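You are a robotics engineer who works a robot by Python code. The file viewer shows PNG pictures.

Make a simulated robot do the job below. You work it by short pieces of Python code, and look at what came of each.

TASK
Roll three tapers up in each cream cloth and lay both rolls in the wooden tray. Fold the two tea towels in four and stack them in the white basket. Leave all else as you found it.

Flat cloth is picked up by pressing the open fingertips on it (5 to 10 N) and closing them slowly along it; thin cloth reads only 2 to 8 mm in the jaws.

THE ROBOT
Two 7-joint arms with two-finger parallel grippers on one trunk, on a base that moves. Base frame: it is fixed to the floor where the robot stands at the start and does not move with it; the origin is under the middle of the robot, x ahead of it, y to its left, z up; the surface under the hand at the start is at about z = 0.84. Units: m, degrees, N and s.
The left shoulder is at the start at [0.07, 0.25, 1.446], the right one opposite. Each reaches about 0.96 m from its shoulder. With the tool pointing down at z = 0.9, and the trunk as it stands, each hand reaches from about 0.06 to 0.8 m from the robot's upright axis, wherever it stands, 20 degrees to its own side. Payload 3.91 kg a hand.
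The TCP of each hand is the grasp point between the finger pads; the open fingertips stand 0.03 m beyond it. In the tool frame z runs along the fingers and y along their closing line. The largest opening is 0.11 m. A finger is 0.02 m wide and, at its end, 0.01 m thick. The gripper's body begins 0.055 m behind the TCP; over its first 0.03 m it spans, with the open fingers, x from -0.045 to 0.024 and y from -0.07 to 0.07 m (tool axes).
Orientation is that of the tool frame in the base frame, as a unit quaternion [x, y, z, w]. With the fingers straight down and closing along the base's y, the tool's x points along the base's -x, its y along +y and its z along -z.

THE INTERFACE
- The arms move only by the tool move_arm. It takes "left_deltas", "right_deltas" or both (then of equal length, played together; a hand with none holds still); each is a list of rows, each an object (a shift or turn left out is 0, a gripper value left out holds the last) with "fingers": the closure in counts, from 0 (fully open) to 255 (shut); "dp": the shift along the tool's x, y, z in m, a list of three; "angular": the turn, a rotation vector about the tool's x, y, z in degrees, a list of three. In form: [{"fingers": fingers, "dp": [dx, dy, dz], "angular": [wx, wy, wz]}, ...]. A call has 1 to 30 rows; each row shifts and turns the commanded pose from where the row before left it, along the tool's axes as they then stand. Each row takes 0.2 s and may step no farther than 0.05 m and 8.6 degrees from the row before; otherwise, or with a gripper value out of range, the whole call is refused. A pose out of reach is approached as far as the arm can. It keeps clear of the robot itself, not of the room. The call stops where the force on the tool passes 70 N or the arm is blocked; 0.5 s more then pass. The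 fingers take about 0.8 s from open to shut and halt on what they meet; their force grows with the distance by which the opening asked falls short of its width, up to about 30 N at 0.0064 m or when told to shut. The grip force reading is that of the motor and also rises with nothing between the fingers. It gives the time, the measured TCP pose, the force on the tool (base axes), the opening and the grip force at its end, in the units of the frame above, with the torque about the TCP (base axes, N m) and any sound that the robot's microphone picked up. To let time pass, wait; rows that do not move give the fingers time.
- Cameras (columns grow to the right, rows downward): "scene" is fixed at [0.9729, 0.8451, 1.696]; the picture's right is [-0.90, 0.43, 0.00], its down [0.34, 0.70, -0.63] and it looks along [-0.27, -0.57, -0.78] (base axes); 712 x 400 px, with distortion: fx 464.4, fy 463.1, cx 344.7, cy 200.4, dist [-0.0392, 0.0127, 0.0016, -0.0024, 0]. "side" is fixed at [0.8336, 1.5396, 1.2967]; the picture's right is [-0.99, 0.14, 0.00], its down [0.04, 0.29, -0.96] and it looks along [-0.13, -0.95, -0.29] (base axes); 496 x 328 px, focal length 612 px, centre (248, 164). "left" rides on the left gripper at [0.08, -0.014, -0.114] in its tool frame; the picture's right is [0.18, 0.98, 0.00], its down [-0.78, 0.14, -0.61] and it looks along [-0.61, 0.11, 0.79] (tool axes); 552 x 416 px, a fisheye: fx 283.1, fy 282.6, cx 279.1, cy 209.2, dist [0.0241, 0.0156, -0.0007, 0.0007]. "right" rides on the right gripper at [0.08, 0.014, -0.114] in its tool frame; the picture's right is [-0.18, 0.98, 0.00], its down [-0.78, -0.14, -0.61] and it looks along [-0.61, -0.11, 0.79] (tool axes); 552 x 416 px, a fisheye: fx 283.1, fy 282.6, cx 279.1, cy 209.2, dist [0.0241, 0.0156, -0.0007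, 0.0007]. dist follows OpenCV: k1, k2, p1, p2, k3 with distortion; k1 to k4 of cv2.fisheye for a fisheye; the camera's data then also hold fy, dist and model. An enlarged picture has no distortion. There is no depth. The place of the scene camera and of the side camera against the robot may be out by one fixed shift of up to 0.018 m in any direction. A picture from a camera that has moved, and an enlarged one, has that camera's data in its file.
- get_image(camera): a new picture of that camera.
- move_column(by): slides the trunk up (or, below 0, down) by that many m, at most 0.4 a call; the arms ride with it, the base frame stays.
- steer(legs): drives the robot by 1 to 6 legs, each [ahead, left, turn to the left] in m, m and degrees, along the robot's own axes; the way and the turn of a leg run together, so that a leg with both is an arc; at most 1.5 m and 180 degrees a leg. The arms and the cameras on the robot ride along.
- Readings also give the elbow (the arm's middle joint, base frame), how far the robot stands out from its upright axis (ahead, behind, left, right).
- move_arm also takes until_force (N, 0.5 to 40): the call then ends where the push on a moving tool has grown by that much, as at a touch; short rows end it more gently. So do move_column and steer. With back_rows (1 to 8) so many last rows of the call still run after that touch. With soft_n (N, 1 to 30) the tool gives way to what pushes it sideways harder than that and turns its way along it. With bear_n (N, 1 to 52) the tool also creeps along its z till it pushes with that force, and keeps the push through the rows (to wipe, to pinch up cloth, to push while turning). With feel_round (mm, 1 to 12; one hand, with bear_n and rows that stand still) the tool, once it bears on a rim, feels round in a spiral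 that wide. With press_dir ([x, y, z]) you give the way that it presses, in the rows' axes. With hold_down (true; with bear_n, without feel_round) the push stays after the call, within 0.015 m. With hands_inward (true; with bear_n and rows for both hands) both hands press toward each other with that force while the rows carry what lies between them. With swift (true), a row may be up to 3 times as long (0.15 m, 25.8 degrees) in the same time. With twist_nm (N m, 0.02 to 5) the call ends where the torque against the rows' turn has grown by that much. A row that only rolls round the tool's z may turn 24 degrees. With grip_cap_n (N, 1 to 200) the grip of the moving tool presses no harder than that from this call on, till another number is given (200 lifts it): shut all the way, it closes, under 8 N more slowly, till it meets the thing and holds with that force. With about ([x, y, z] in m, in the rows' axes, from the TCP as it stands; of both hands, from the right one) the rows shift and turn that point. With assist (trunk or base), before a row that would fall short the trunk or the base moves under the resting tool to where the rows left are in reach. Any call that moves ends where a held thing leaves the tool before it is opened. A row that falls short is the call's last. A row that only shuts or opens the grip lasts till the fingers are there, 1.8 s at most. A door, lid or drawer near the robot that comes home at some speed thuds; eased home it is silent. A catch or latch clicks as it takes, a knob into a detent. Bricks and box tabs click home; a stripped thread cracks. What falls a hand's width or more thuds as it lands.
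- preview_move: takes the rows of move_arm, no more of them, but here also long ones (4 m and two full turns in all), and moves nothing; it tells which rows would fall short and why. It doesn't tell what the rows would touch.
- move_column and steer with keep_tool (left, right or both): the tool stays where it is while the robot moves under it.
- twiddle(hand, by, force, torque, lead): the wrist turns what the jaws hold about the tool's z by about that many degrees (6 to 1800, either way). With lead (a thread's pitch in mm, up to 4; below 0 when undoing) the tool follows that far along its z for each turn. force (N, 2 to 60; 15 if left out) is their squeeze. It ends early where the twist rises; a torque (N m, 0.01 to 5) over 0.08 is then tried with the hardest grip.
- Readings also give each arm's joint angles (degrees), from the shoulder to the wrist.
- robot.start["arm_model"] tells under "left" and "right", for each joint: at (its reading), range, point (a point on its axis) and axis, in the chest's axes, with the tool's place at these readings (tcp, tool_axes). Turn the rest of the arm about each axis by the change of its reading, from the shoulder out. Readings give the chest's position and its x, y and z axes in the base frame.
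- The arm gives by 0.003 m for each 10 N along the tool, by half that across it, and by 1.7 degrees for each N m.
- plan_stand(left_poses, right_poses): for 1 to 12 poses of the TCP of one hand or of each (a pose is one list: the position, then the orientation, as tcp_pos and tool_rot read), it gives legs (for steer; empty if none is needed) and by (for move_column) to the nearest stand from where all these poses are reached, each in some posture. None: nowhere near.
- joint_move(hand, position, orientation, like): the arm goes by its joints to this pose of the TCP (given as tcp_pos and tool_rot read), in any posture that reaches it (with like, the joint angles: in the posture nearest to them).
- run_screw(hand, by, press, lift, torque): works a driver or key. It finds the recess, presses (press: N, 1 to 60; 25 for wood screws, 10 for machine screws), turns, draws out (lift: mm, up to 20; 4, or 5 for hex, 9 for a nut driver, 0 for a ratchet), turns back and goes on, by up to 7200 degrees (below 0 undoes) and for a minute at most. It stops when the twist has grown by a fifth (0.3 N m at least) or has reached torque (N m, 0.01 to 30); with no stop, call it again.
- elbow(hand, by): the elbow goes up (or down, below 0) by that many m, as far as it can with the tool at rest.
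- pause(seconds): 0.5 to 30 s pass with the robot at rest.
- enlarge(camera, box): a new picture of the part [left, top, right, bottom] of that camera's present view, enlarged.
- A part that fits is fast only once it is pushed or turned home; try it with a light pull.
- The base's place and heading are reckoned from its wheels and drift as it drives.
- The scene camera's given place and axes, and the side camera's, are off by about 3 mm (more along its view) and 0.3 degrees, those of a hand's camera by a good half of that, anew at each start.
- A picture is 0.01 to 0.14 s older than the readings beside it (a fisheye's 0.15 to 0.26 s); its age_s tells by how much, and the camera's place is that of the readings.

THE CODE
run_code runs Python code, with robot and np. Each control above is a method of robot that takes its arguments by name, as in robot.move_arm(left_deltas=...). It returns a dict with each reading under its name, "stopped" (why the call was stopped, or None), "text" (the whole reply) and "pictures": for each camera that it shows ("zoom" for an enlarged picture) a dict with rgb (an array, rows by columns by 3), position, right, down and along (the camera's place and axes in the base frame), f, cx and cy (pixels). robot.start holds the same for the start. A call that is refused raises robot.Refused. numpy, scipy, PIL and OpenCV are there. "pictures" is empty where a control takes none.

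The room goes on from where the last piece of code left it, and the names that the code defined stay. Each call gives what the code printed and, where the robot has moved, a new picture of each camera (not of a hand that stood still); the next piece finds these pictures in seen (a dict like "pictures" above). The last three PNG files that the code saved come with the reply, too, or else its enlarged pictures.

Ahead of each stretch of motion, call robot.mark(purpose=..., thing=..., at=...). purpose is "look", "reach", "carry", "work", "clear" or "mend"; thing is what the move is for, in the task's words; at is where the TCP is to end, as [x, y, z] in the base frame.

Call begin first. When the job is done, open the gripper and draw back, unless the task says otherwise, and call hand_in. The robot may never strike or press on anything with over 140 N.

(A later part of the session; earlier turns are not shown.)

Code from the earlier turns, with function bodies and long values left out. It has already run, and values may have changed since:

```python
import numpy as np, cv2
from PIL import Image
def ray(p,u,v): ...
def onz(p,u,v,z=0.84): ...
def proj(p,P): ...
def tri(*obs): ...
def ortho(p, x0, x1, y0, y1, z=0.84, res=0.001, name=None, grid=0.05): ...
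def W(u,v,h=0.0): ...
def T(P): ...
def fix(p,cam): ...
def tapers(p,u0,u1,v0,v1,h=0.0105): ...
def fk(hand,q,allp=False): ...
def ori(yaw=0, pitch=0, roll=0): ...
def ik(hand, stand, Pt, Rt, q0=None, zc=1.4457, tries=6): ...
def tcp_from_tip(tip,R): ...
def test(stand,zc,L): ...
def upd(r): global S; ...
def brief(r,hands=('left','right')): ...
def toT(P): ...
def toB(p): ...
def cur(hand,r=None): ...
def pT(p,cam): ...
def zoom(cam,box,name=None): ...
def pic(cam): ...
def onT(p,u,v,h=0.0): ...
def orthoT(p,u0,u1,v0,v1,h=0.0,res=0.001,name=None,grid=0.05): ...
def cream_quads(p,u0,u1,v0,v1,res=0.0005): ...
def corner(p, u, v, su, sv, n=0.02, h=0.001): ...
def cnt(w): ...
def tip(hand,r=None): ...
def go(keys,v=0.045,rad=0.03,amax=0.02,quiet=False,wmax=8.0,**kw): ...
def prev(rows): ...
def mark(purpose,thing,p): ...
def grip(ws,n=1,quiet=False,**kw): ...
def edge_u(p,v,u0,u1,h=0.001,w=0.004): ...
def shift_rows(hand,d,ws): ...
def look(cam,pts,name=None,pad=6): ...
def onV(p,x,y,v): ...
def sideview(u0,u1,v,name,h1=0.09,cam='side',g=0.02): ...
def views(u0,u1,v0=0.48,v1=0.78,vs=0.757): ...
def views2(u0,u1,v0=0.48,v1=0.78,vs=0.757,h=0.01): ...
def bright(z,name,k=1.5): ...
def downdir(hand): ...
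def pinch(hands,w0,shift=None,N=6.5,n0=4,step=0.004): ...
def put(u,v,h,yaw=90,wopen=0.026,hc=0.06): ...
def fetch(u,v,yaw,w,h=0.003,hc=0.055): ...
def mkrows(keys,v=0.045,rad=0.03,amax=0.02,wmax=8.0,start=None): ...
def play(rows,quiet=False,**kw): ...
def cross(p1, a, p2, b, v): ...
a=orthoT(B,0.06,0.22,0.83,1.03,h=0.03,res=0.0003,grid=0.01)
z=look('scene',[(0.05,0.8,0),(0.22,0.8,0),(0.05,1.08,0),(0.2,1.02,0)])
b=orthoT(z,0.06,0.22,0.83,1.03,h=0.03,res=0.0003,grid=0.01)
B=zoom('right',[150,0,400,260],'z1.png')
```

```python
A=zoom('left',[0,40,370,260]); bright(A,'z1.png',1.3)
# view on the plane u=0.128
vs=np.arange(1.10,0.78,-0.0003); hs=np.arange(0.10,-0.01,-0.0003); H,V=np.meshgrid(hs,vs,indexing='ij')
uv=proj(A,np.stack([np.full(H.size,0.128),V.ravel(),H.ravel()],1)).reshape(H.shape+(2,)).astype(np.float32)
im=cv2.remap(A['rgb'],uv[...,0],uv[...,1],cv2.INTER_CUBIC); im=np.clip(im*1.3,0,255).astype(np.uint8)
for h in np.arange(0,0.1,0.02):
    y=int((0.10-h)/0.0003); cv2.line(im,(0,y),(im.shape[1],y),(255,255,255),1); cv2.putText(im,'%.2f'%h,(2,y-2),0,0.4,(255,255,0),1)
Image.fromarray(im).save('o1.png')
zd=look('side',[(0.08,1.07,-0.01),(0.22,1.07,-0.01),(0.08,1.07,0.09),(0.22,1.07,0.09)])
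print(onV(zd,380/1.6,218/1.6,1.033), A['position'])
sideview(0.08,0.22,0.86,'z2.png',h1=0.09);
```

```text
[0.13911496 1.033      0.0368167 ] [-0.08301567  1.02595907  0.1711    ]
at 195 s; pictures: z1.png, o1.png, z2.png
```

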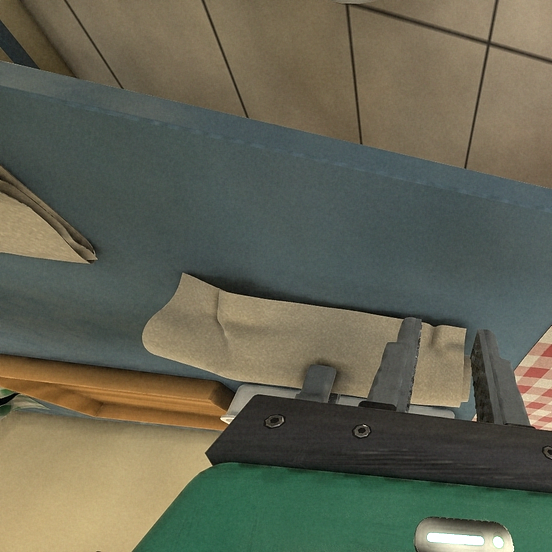

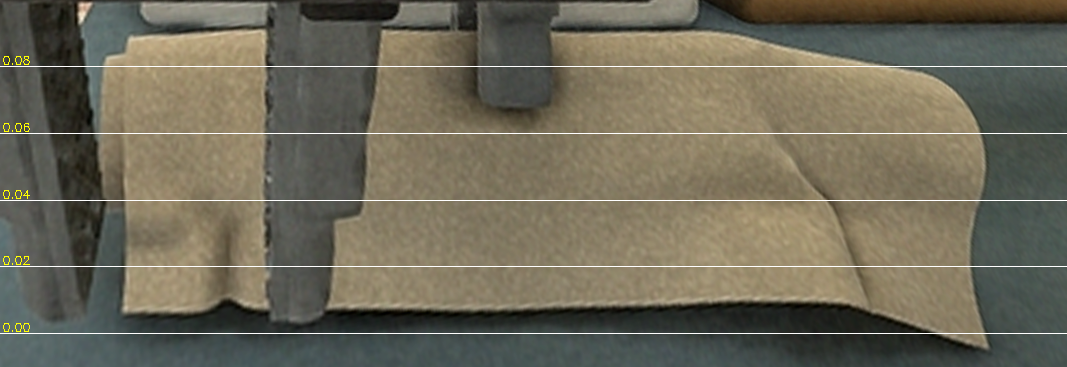

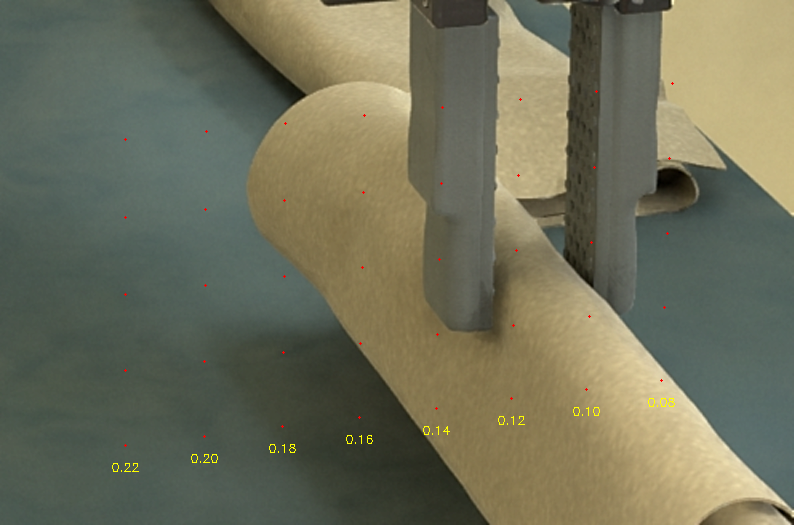

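```python
rows=mkrows({'right':[((0.153,0.944,0.105),None,None),((0.22,0.58,0.112),ori(89),None),((0.505,0.545,0.108),ori(89),None),((0.505,0.545,0.064),None,None)]},v=[0.02,0.04,0.04,0.015],rad=0.07,amax=0.01)
q=prev(rows)
if 'every row' in q['text']:
    r=play(rows)
    if not r['stopped']:
        sideview(0.40,0.58,0.66,'z2.png',h1=0.11)
        z=look('scene',[(0.35,0.36,0),(0.58,0.36,0),(0.35,0.72,0),(0.58,0.72,0),(0.47,0.4,0.1)]); bright(z,'z3.png')
```

```text
24 rows: every row is in reach
t 200.4 stopped: None
  right tip [0.5054 0.5431 0.0641] z [-0. -0. -1.] y [-1.    0.02  0.  ] F [0.1, 0.0, -1.5] w 0.022 g 29.5 q [59.5, 20.4, -77.4, 45.1, 68.2, -71.0, -63.9] el [0.18 0.41 0.41]
at 201 s; pictures: scene, right, side, z2.png, z3.png
```

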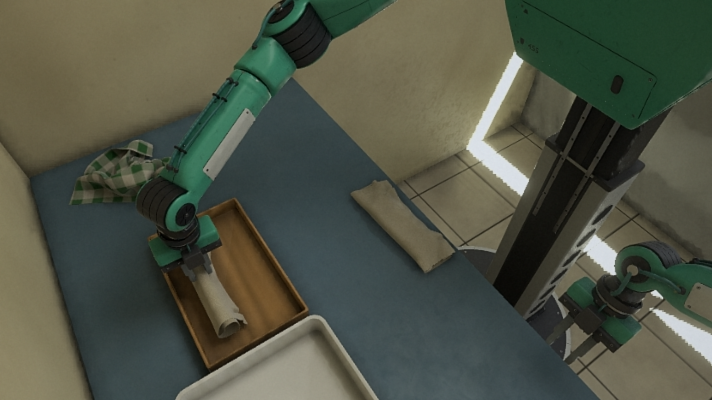

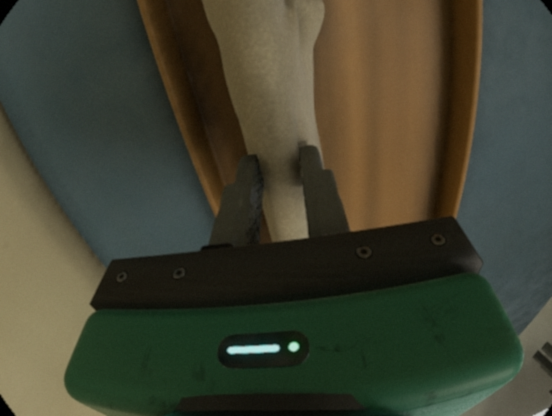

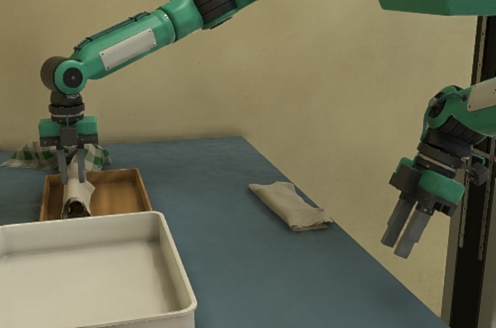

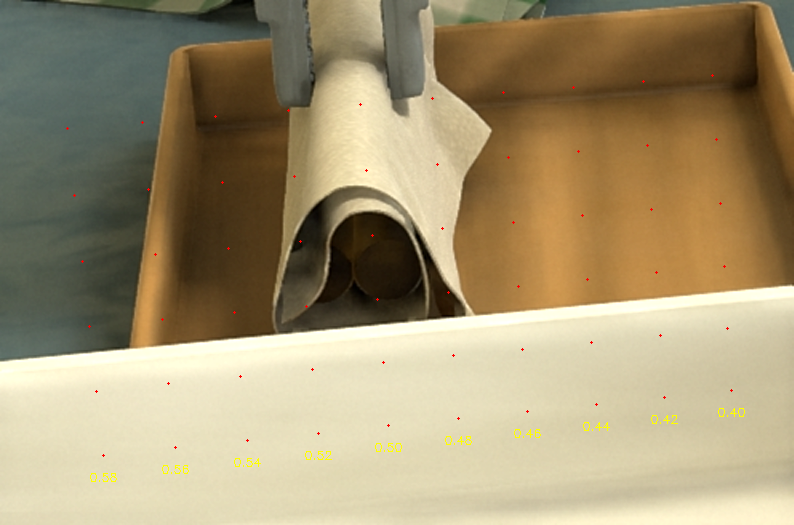

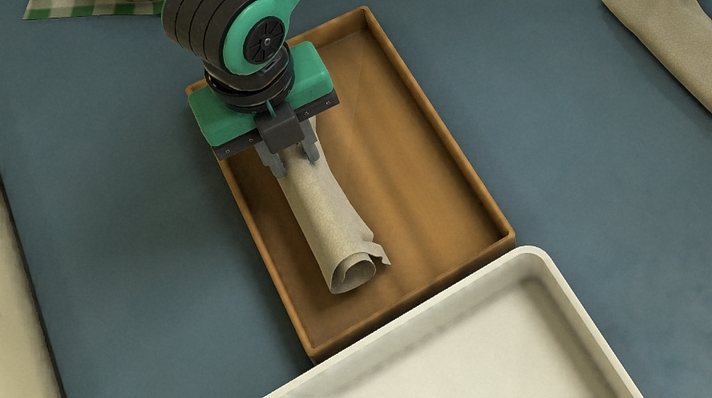

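```python
r=go({'right':[((0.497,0.544,0.056),None,None),((0.425,0.544,0.042),None,None)]},v=0.014,rad=0.008)
sideview(0.36,0.52,0.66,'z2.png',h1=0.08)
z=look('scene',[(0.35,0.5,0),(0.5,0.5,0),(0.35,0.72,0),(0.5,0.72,0)]); bright(z,'z3.png')
B=zoom('right',[150,0,430,260],'z1.png')
```

```text
t 202.8 stopped: None
  right tip [0.4244 0.5439 0.0416] z [-0. -0. -1.] y [-1.    0.02  0.  ] F [0.1, -0.3, -1.6] w 0.022 g 29.2 q [54.2, 30.5, -80.3, 66.4, 64.6, -69.8, -51.2] el [0.14 0.35 0.4 ]
at 203 s; pictures: scene, right, side, z2.png, z3.png, z1.png
```

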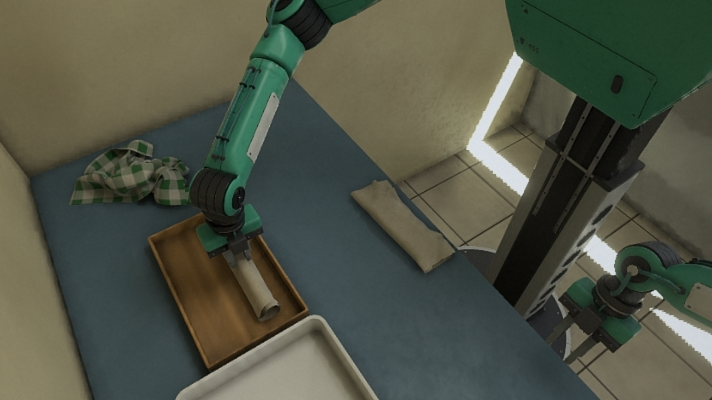

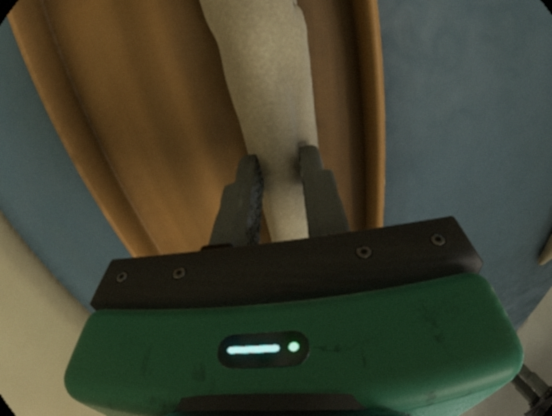

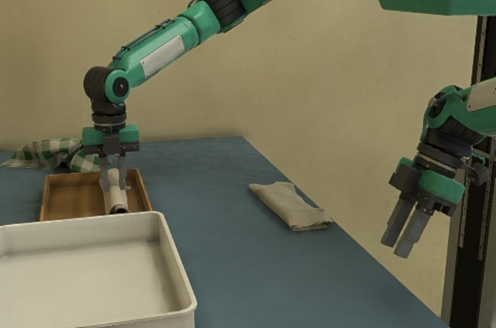

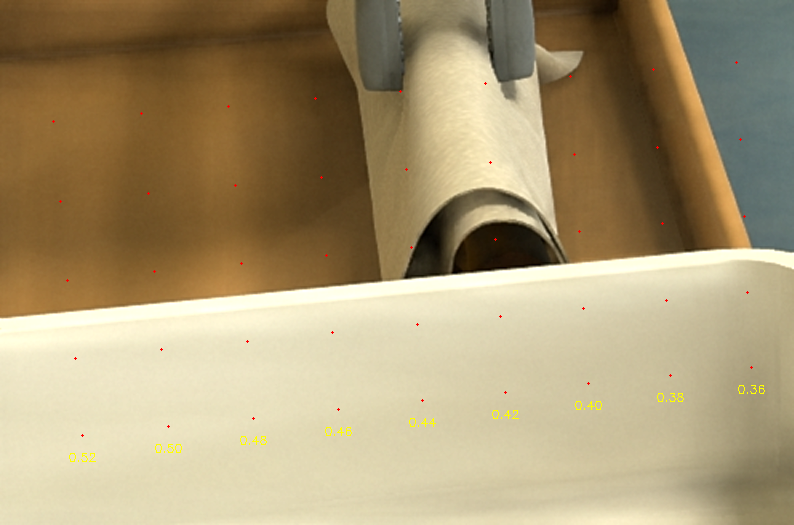

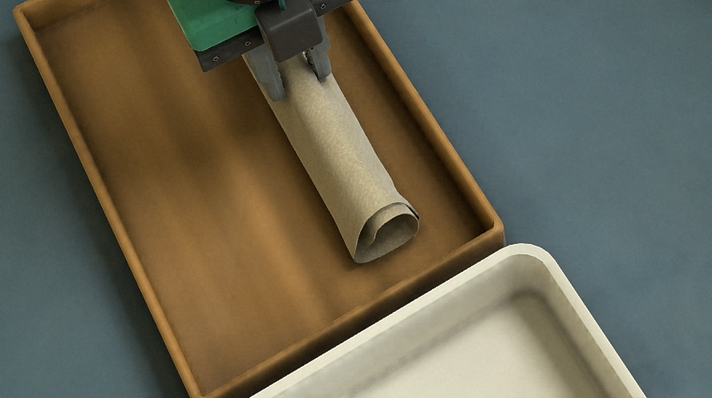

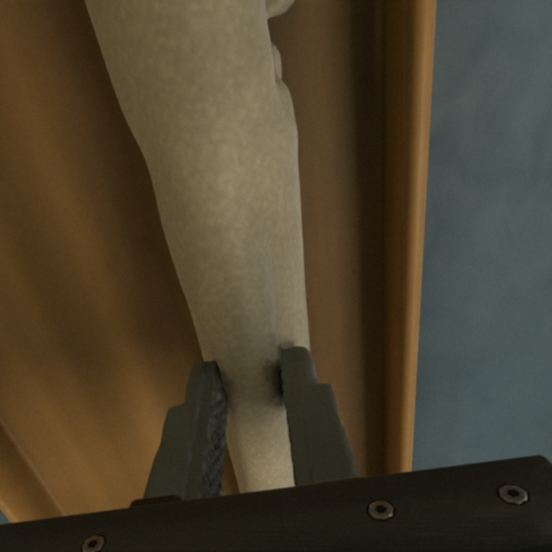

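```python
r=go({'right':[((0.420,0.544,0.038),None,None),((0.4195,0.544,0.022),None,None)]},v=0.004,rad=0.002,until_force=4)
sideview(0.36,0.52,0.66,'z2.png',h1=0.08)
mark('clear','roll',(0.42,0.544,0.08))
r=play({'right':[{'fingers':cnt(w)} for w in (0.027,0.034)]},quiet=True)
r=go({'right':[((0.4195,0.544,0.085),None,None)]},v=0.025)
z=look('scene',[(0.35,0.38,0),(0.5,0.38,0),(0.35,0.72,0),(0.5,0.72,0)]); bright(z,'z3.png')
B=zoom('right',[150,0,430,260],'z1.png')
```

```text
t 204.6 stopped: stopped in row 6 (right hand): the force on the tool changed by as much as was asked; the commanded pose now lies on the row's line, as far along as the tool got
  right tip [0.42   0.5442 0.0315] z [-0. -0. -1.] y [-1.    0.02  0.  ] F [0.3, 0.0, 1.4] w 0.022 g 29.7 q [53.3, 30.2, -80.3, 65.9, 64.1, -68.9, -51.3] el [0.14 0.35 0.4 ]
t 206.7 stopped: None
  right tip [0.419  0.5443 0.0858] z [-0. -0. -1.] y [-1.    0.02  0.  ] F [0.0, 0.2, 0.1] w 0.0342 g 0.0 q [56.0, 33.7, -78.8, 73.7, 64.9, -74.4, -48.4] el [0.14 0.33 0.42]
at 207 s; pictures: scene, right, side, z2.png, z3.png, z1.png
```

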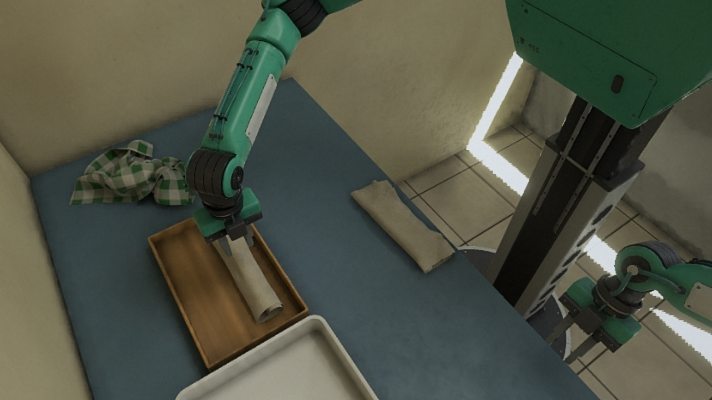

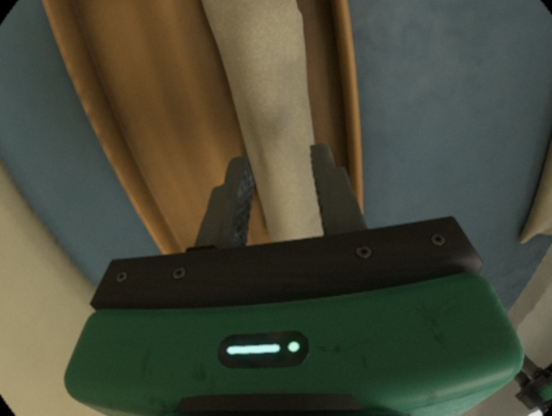

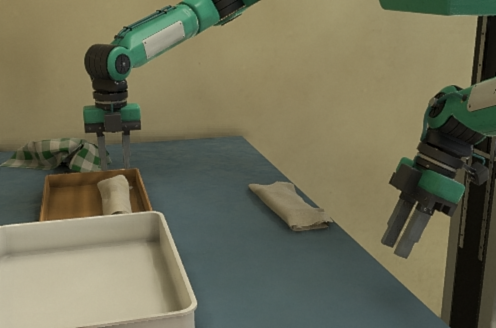

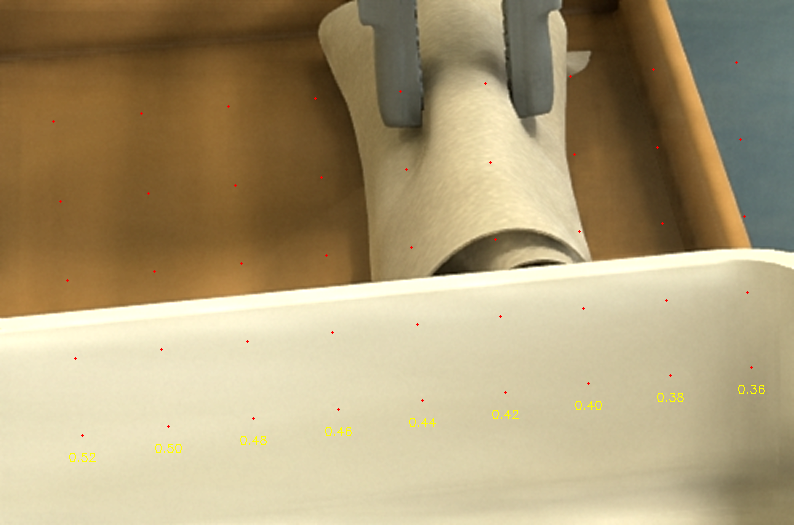

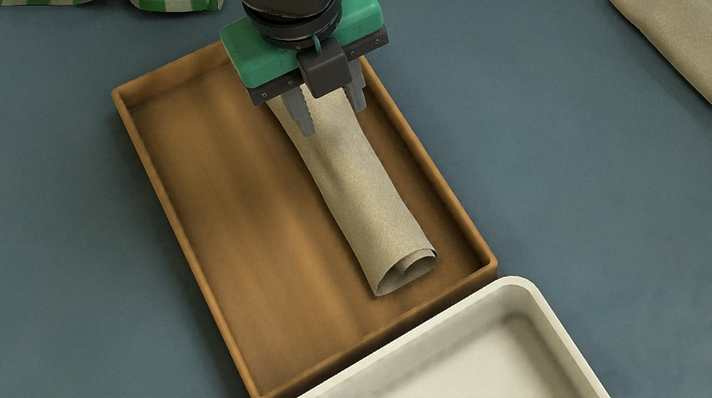

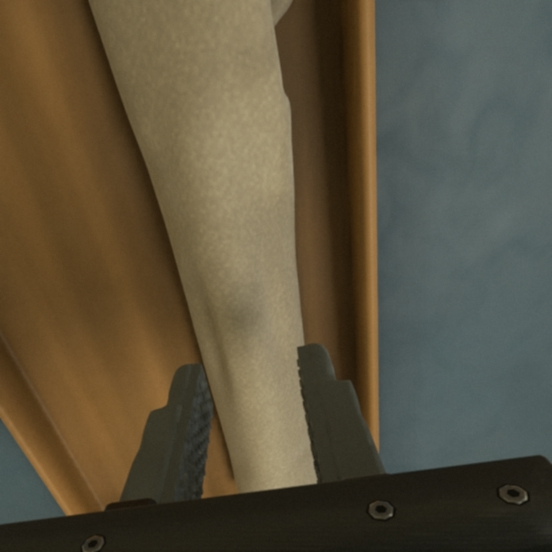

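```python
mark('reach','roll',(0.075,0.637,0.007))
r=go({'right':[((0.33,0.57,0.095),None,0.088),((0.076,0.637,0.075),ori(88.5),None),((0.076,0.637,0.045),None,None)]},v=[0.04,0.045,0.02],rad=0.03)
B=zoom('right',[100,0,470,260],'z1.png')
orthoT(B,0.0,0.14,0.52,0.72,h=0.015,res=0.0003,grid=0.01,name='o1.png');
z=look('scene',[(0.35,0.38,0),(0.5,0.38,0),(0.35,0.72,0),(0.5,0.72,0)]); bright(z,'z3.png')
```

```text
t 209.4 stopped: None
  right tip [0.076  0.6374 0.0446] z [ 0. -0. -1.] y [-1.    0.03 -0.  ] F [0.1, -0.1, 0.4] w 0.0878 g 0.0 q [34.5, 42.2, -91.1, 120.2, 34.1, -79.7, -4.6] el [0.02 0.28 0.35]
at 209 s; pictures: scene, right, side, z1.png, o1.png, z3.png
```

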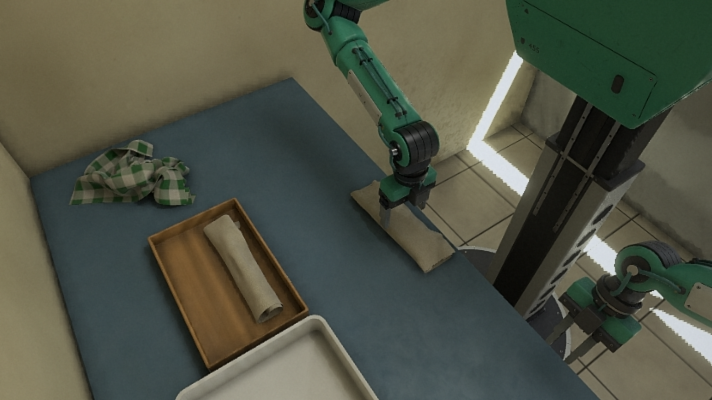

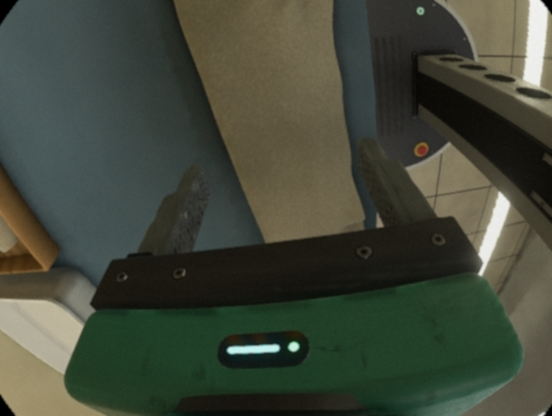

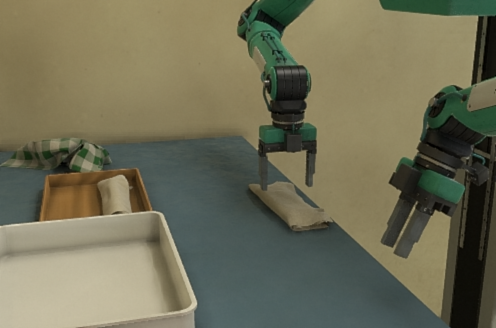

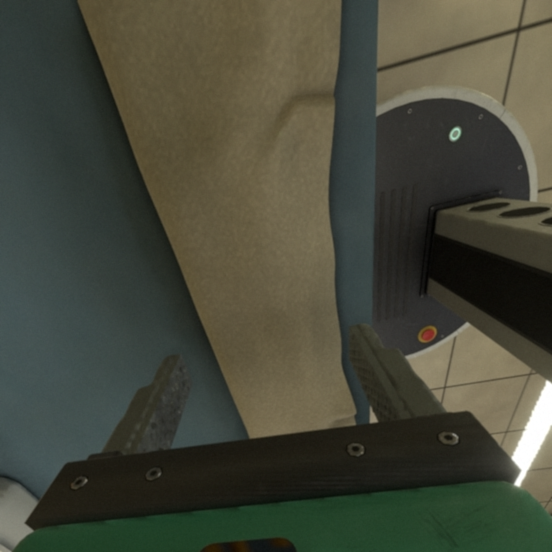

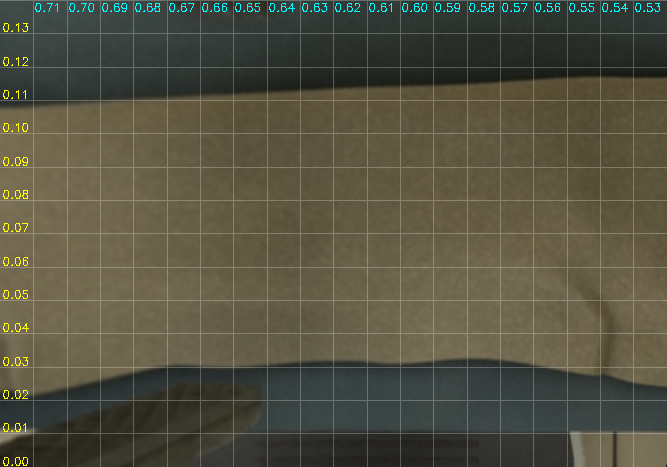

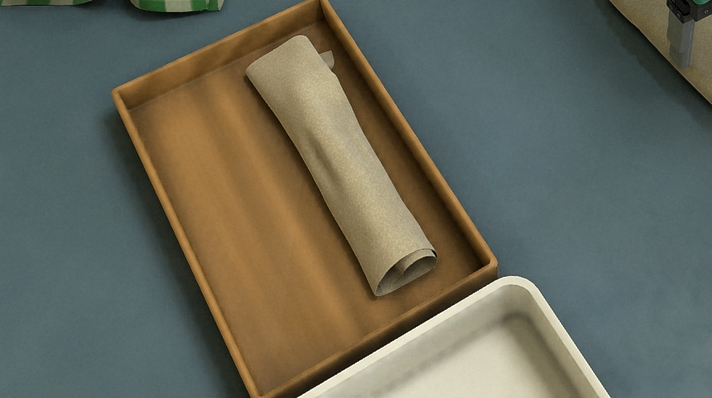

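```python
mark('work','roll',(0.074,0.637,0.003))
go({'right':[((0.074,0.637,0.032),ori(92.5),0.08),((0.074,0.637,0.0062),None,None)]},v=[0.01,0.008],rad=0.003)
r=play({'right':[{'fingers':cnt(w)} for w in (0.074,0.068,0.062,0.055,0.038,0.038)]},grip_cap_n=15)
B=zoom('right',[100,0,470,260],'z1.png'); sideview(0.0,0.14,0.76,'z2.png',h1=0.06);
```

```text
t 210.8 stopped: None
  right tip [0.0738 0.6376 0.0067] z [-0. -0. -1.] y [-1.   -0.04  0.  ] F [0.1, 0.0, 0.2] w 0.0798 g 0.0 q [34.0, 40.6, -94.0, 114.6, 32.4, -74.9, -8.5] el [0.02 0.29 0.34]
t 213.8 stopped: None
  right tip [0.0744 0.6369 0.0067] z [-0. -0. -1.] y [-1.   -0.04  0.  ] F [0.1, 0.0, 0.2] w 0.062 g 13.8 q [34.0, 40.8, -93.9, 114.6, 32.6, -74.7, -8.7] el [0.02 0.29 0.34]
at 214 s; pictures: scene, right, side, z1.png, z2.png
```

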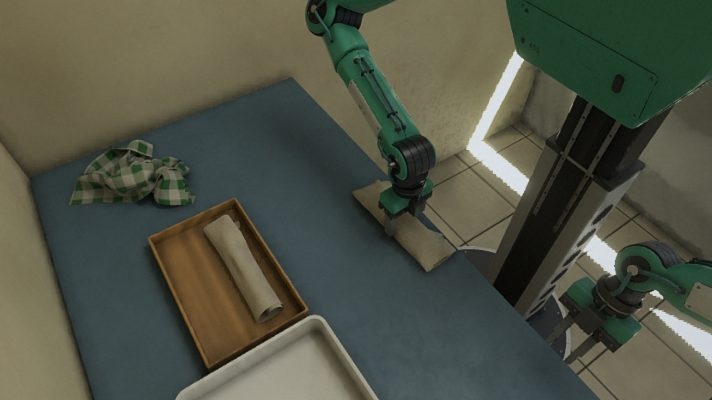

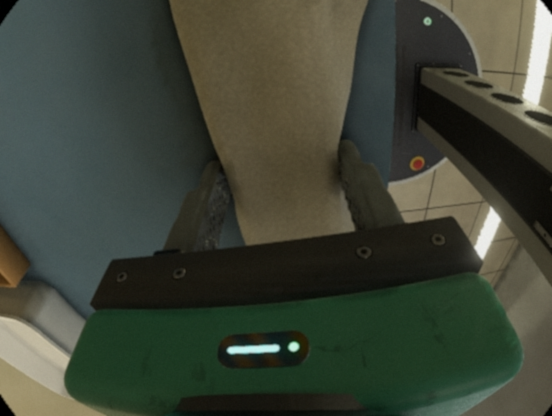

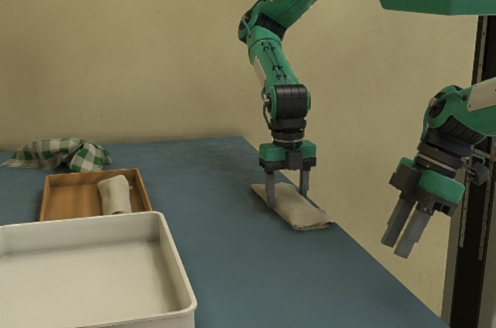

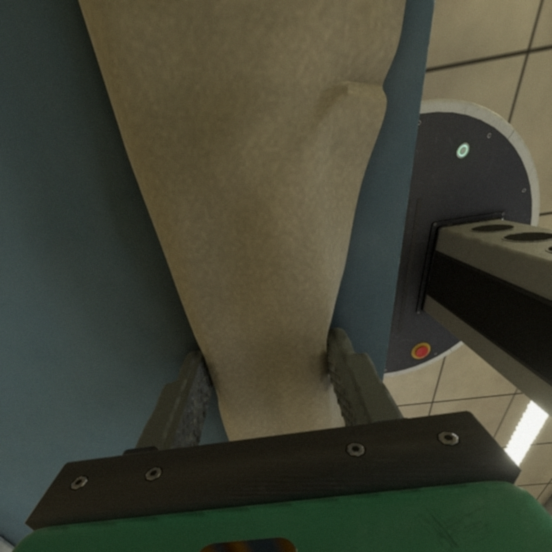

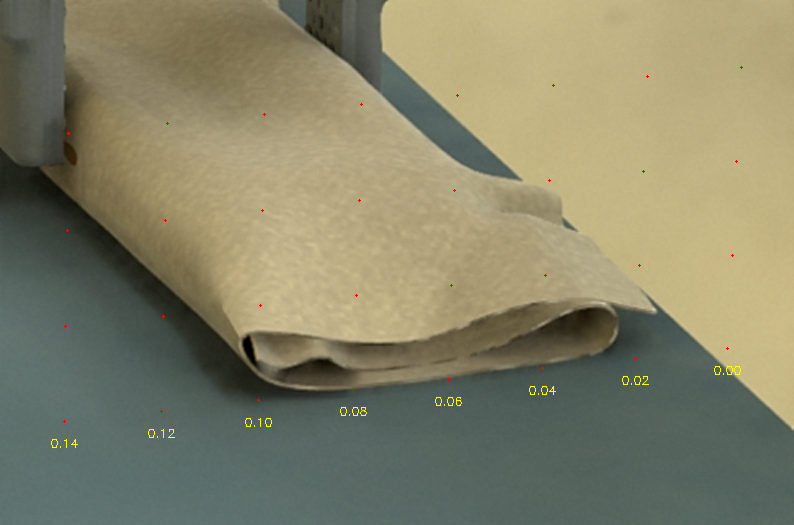

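```python
r=go({'right':[((0.0744,0.637,0.0012),None,None)]},v=0.0015,until_force=15)
r=play({'right':[{}]*3})
B=zoom('right',[100,0,470,260],'z1.png'); sideview(0.0,0.14,0.76,'z2.png',h1=0.06);
```

```text
t 214.9 stopped: None
  right tip [0.0743 0.6371 0.0054] z [ 0. -0. -1.] y [-1.   -0.04 -0.  ] F [0.3, -2.2, 12.7] w 0.062 g 14.6 q [33.9, 40.6, -93.9, 114.3, 32.4, -74.5, -8.7] el [0.02 0.29 0.34]
t 215.5 stopped: None
  right tip [0.0743 0.6371 0.0054] z [ 0. -0. -1.] y [-1.   -0.04 -0.  ] F [0.2, -2.1, 11.8] w 0.062 g 14.3 q [33.9, 40.6, -93.9, 114.3, 32.4, -74.6, -8.7] el [0.02 0.29 0.34]
at 216 s; pictures: scene, side, z1.png, z2.png
```

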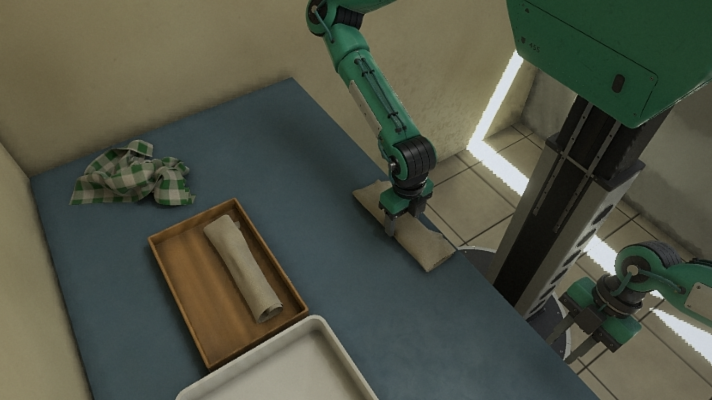

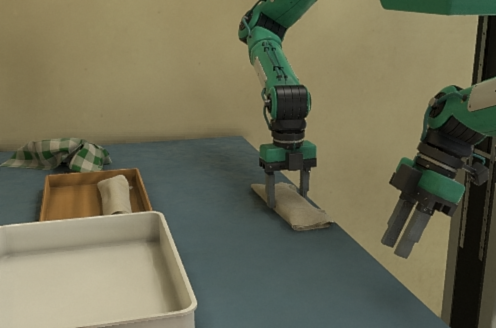

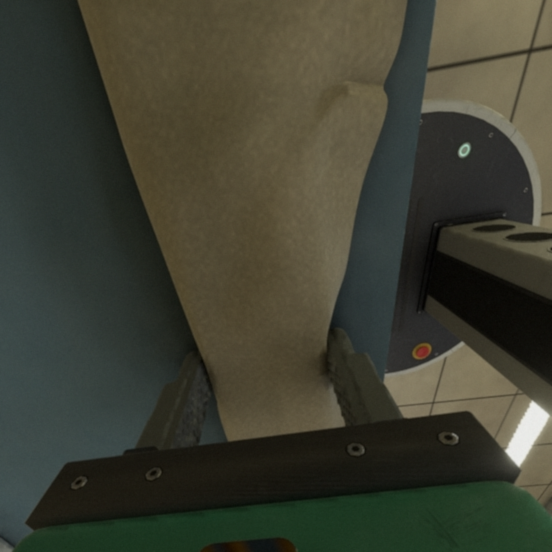

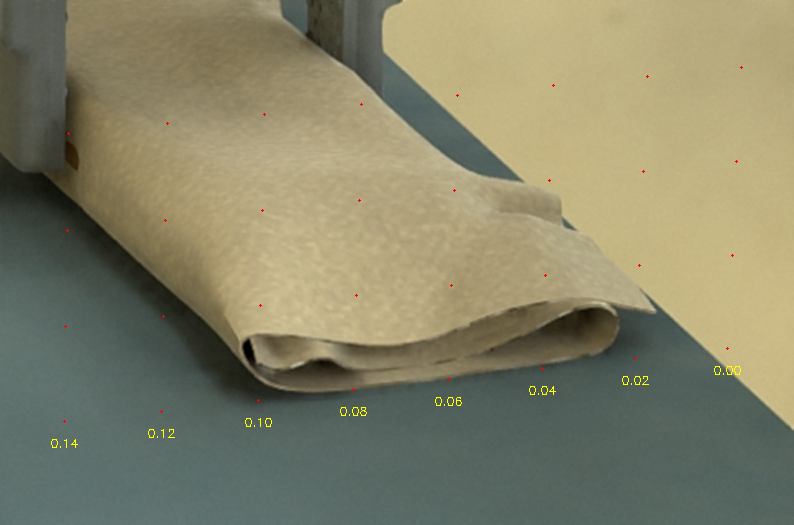

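```python
mark('mend','roll',(0.16,0.637,0.008))
play({'right':shift_rows('right',(0,0,0.0058),[None]*2)})
r=go({'right':[((0.162,0.637,0.0075),ori(90),None)]},v=0.015)
r=play({'right':[{'fingers':cnt(w)} for w in (0.068,0.085,0.10)]},grip_cap_n=200,quiet=True)
vR,vL=0.555,0.727
keys={'right':[((0.162,0.637,0.05),None,None),((0.176,vR,0.048),ori(0,0),0.062),((0.176,vR,0.034),None,None)],
      'left':[((0.06,1.02,0.08),None,None),((0.176,vL+0.03,0.055),ori(0,0),0.038),((0.176,vL,0.034),None,None)]}
rows=mkrows(keys,v=[0.025,0.04,0.02],rad=0.012); q=prev(rows)
if 'every row' in q['text']:
    play(rows); zs=views2(0.09,0.23)
```

```text
t 216.1 stopped: None
  right tip [0.0741 0.6371 0.0061] z [-0. -0. -1.] y [-1.   -0.04  0.  ] F [0.7, -0.7, 0.3] w 0.062 g 14.5 q [33.9, 40.7, -93.9, 114.5, 32.5, -74.7, -8.7] el [0.02 0.29 0.34]
t 218.0 stopped: None
  right tip [0.1621 0.6366 0.0081] z [-0.01  0.   -1.  ] y [-1.   -0.    0.01] F [-0.1, -0.2, 0.2] w 0.062 g 13.7 q [39.1, 38.1, -89.1, 105.4, 41.9, -73.2, -15.4] el [0.05 0.3  0.35]
16 rows: every row is in reach
t 223.6 stopped: None
  right tip [0.1752 0.5549 0.0335] z [-0.01  0.   -1.  ] y [0.01 1.   0.  ] F [0.2, -0.2, 0.1] w 0.062 g 0.1 q [25.4, 46.8, -67.6, 109.5, 41.7, -77.9, 59.4] el [-0.02  0.25  0.35]
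  left tip [0.1763 0.7277 0.034 ] z [ 0.01  0.   -1.  ] y [-0.  1.  0.] F [-0.3, 0.1, -0.1] w 0.0376 g 0.1 q [39.9, 10.9, -86.4, 91.7, 40.2, -85.3, 81.6] el [0.1  1.09 0.3 ]
at 224 s; pictures: scene, right, left, side, z2.png, z3.png, o1.png
```

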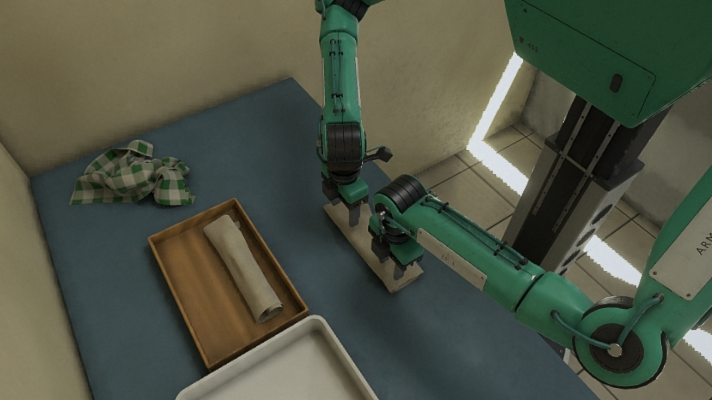

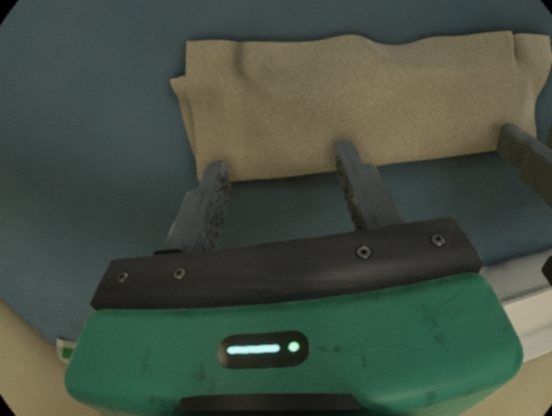

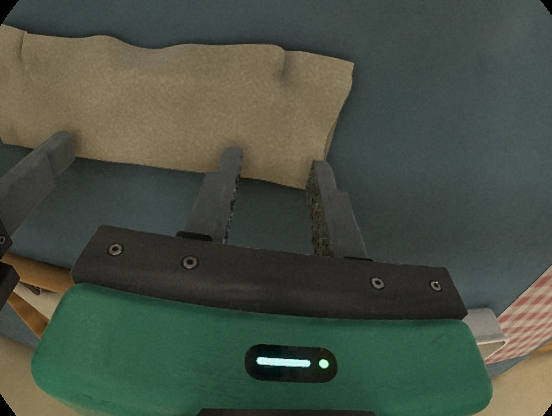

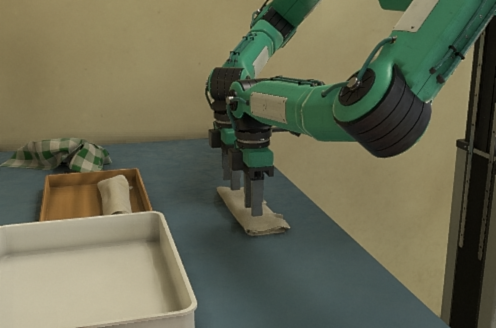

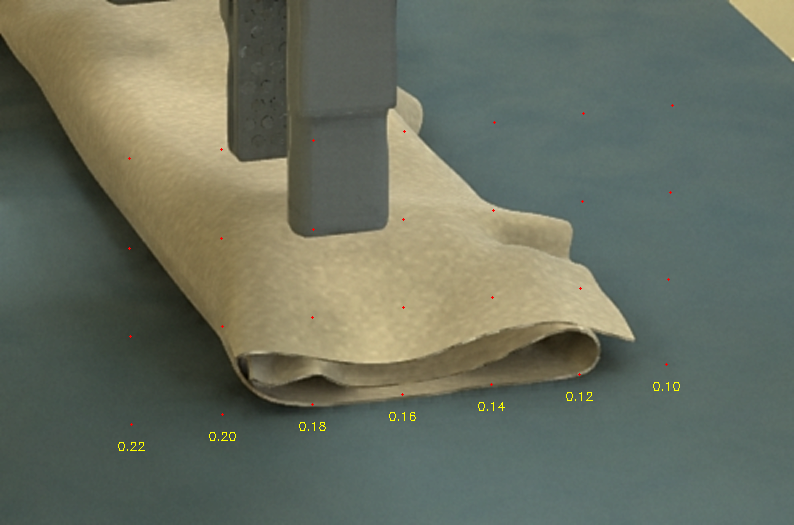

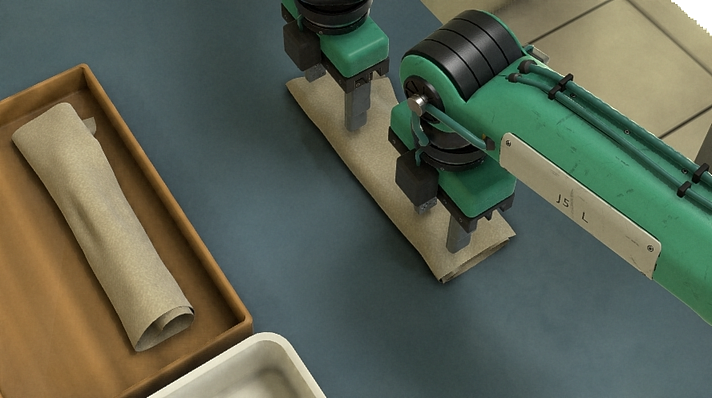

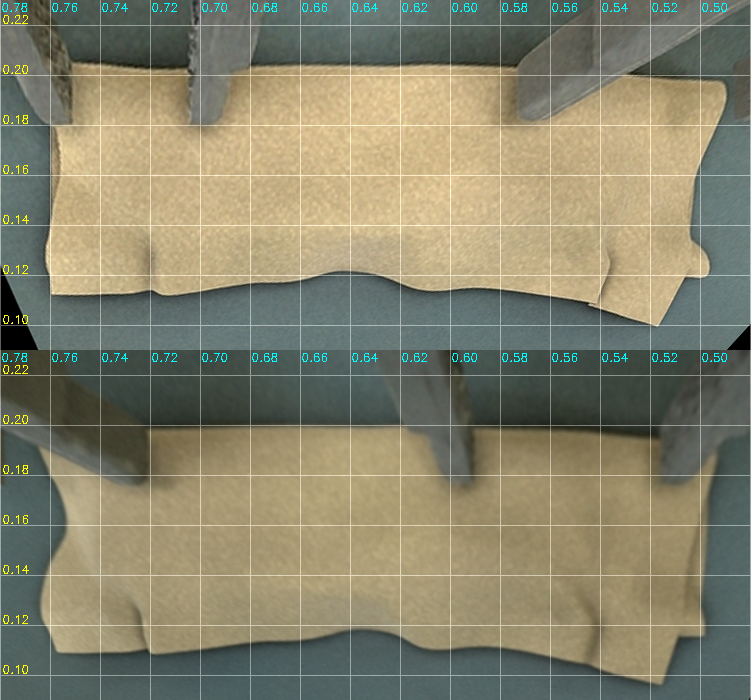

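```python
import inspect
for h in ('left','right'): print(h, tip(h))
```

```text
left [0.17632525 0.72765312 0.03400078]
right [0.17521779 0.55490039 0.03350054]
at 224 s; pictures: none, as the robot has not moved
```

```python
p=pic('scene'); Image.fromarray(p['rgb']).resize((1424,800)).save('s.png')
zs=views2(0.06,0.30)
import os
os.replace('s.png','z3.png')
```

```text
at 224 s; pictures: z3.png, z2.png, o1.png
```

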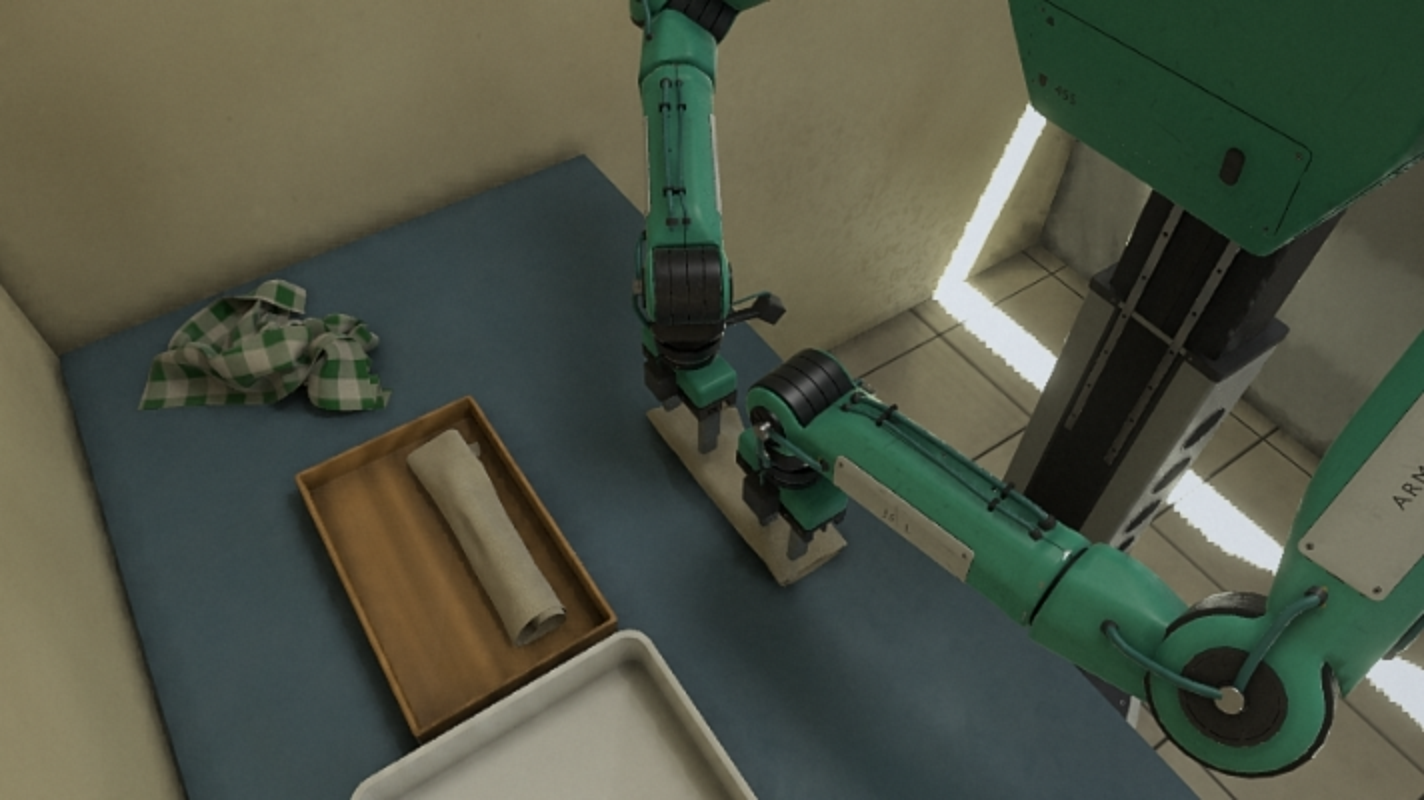

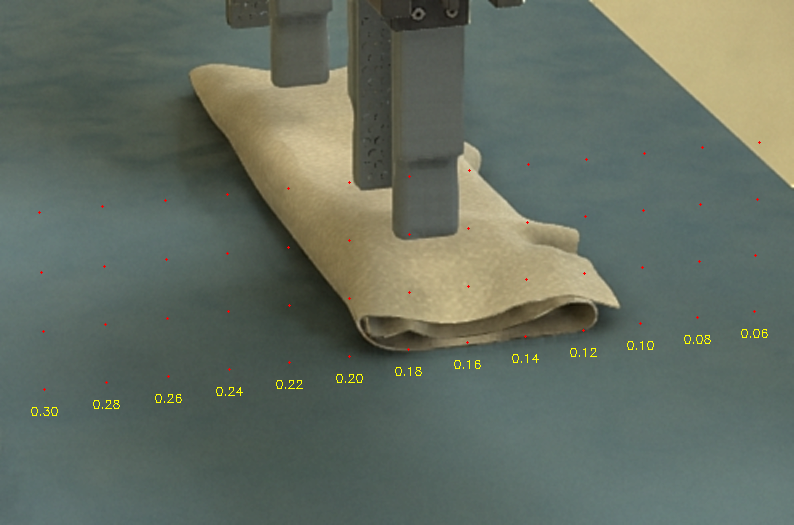

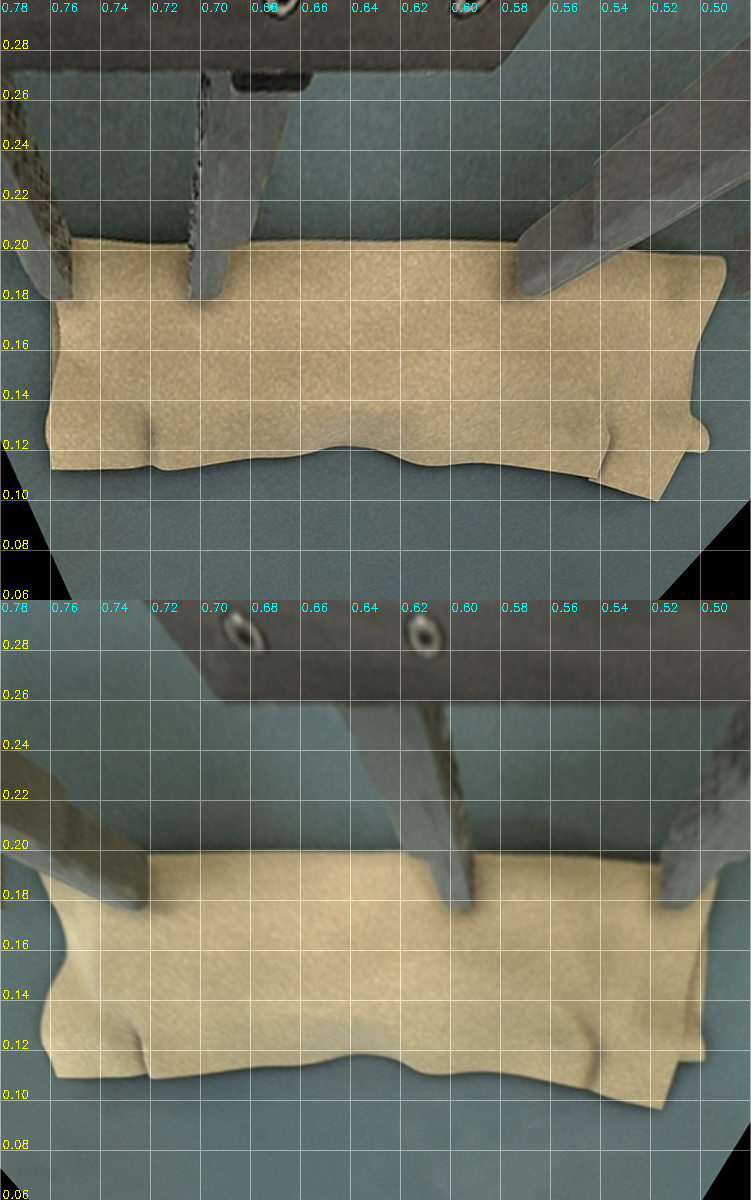

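```python
mark('mend','cream cloth (flat roll)',(0.12,0.64,0.021))
H=['right','left']
go({'right':[((0.175,0.555,0.0215),None,None)],'left':[((0.176,0.728,0.021),None,None)]},v=0.008,quiet=True)
rows={h:[{}]*2+shift_rows(h,(-0.056,0,0),[None]*12) for h in H}
r=play(rows,bear_n=2,press_dir=downdir('right'))
zs=views2(0.02,0.26)
```

```text
t 227.7 stopped: None
  right tip [0.1189 0.5554 0.0211] z [ 0. -0. -1.] y [ 0.  1. -0.] F [1.4, -0.3, 3.3] w 0.062 g 0.0 q [19.6, 49.1, -69.0, 114.5, 35.5, -76.0, 63.9] el [-0.05  0.24  0.35]
  left tip [0.1189 0.7274 0.02  ] z [ 0.01 -0.   -1.  ] y [-0.  1. -0.] F [0.9, 0.3, 2.8] w 0.0376 g 0.0 q [35.2, 11.7, -88.9, 96.3, 35.1, -86.2, 86.2] el [0.08 1.09 0.28]
at 228 s; pictures: scene, right, left, side, z2.png, z3.png, o1.png
```

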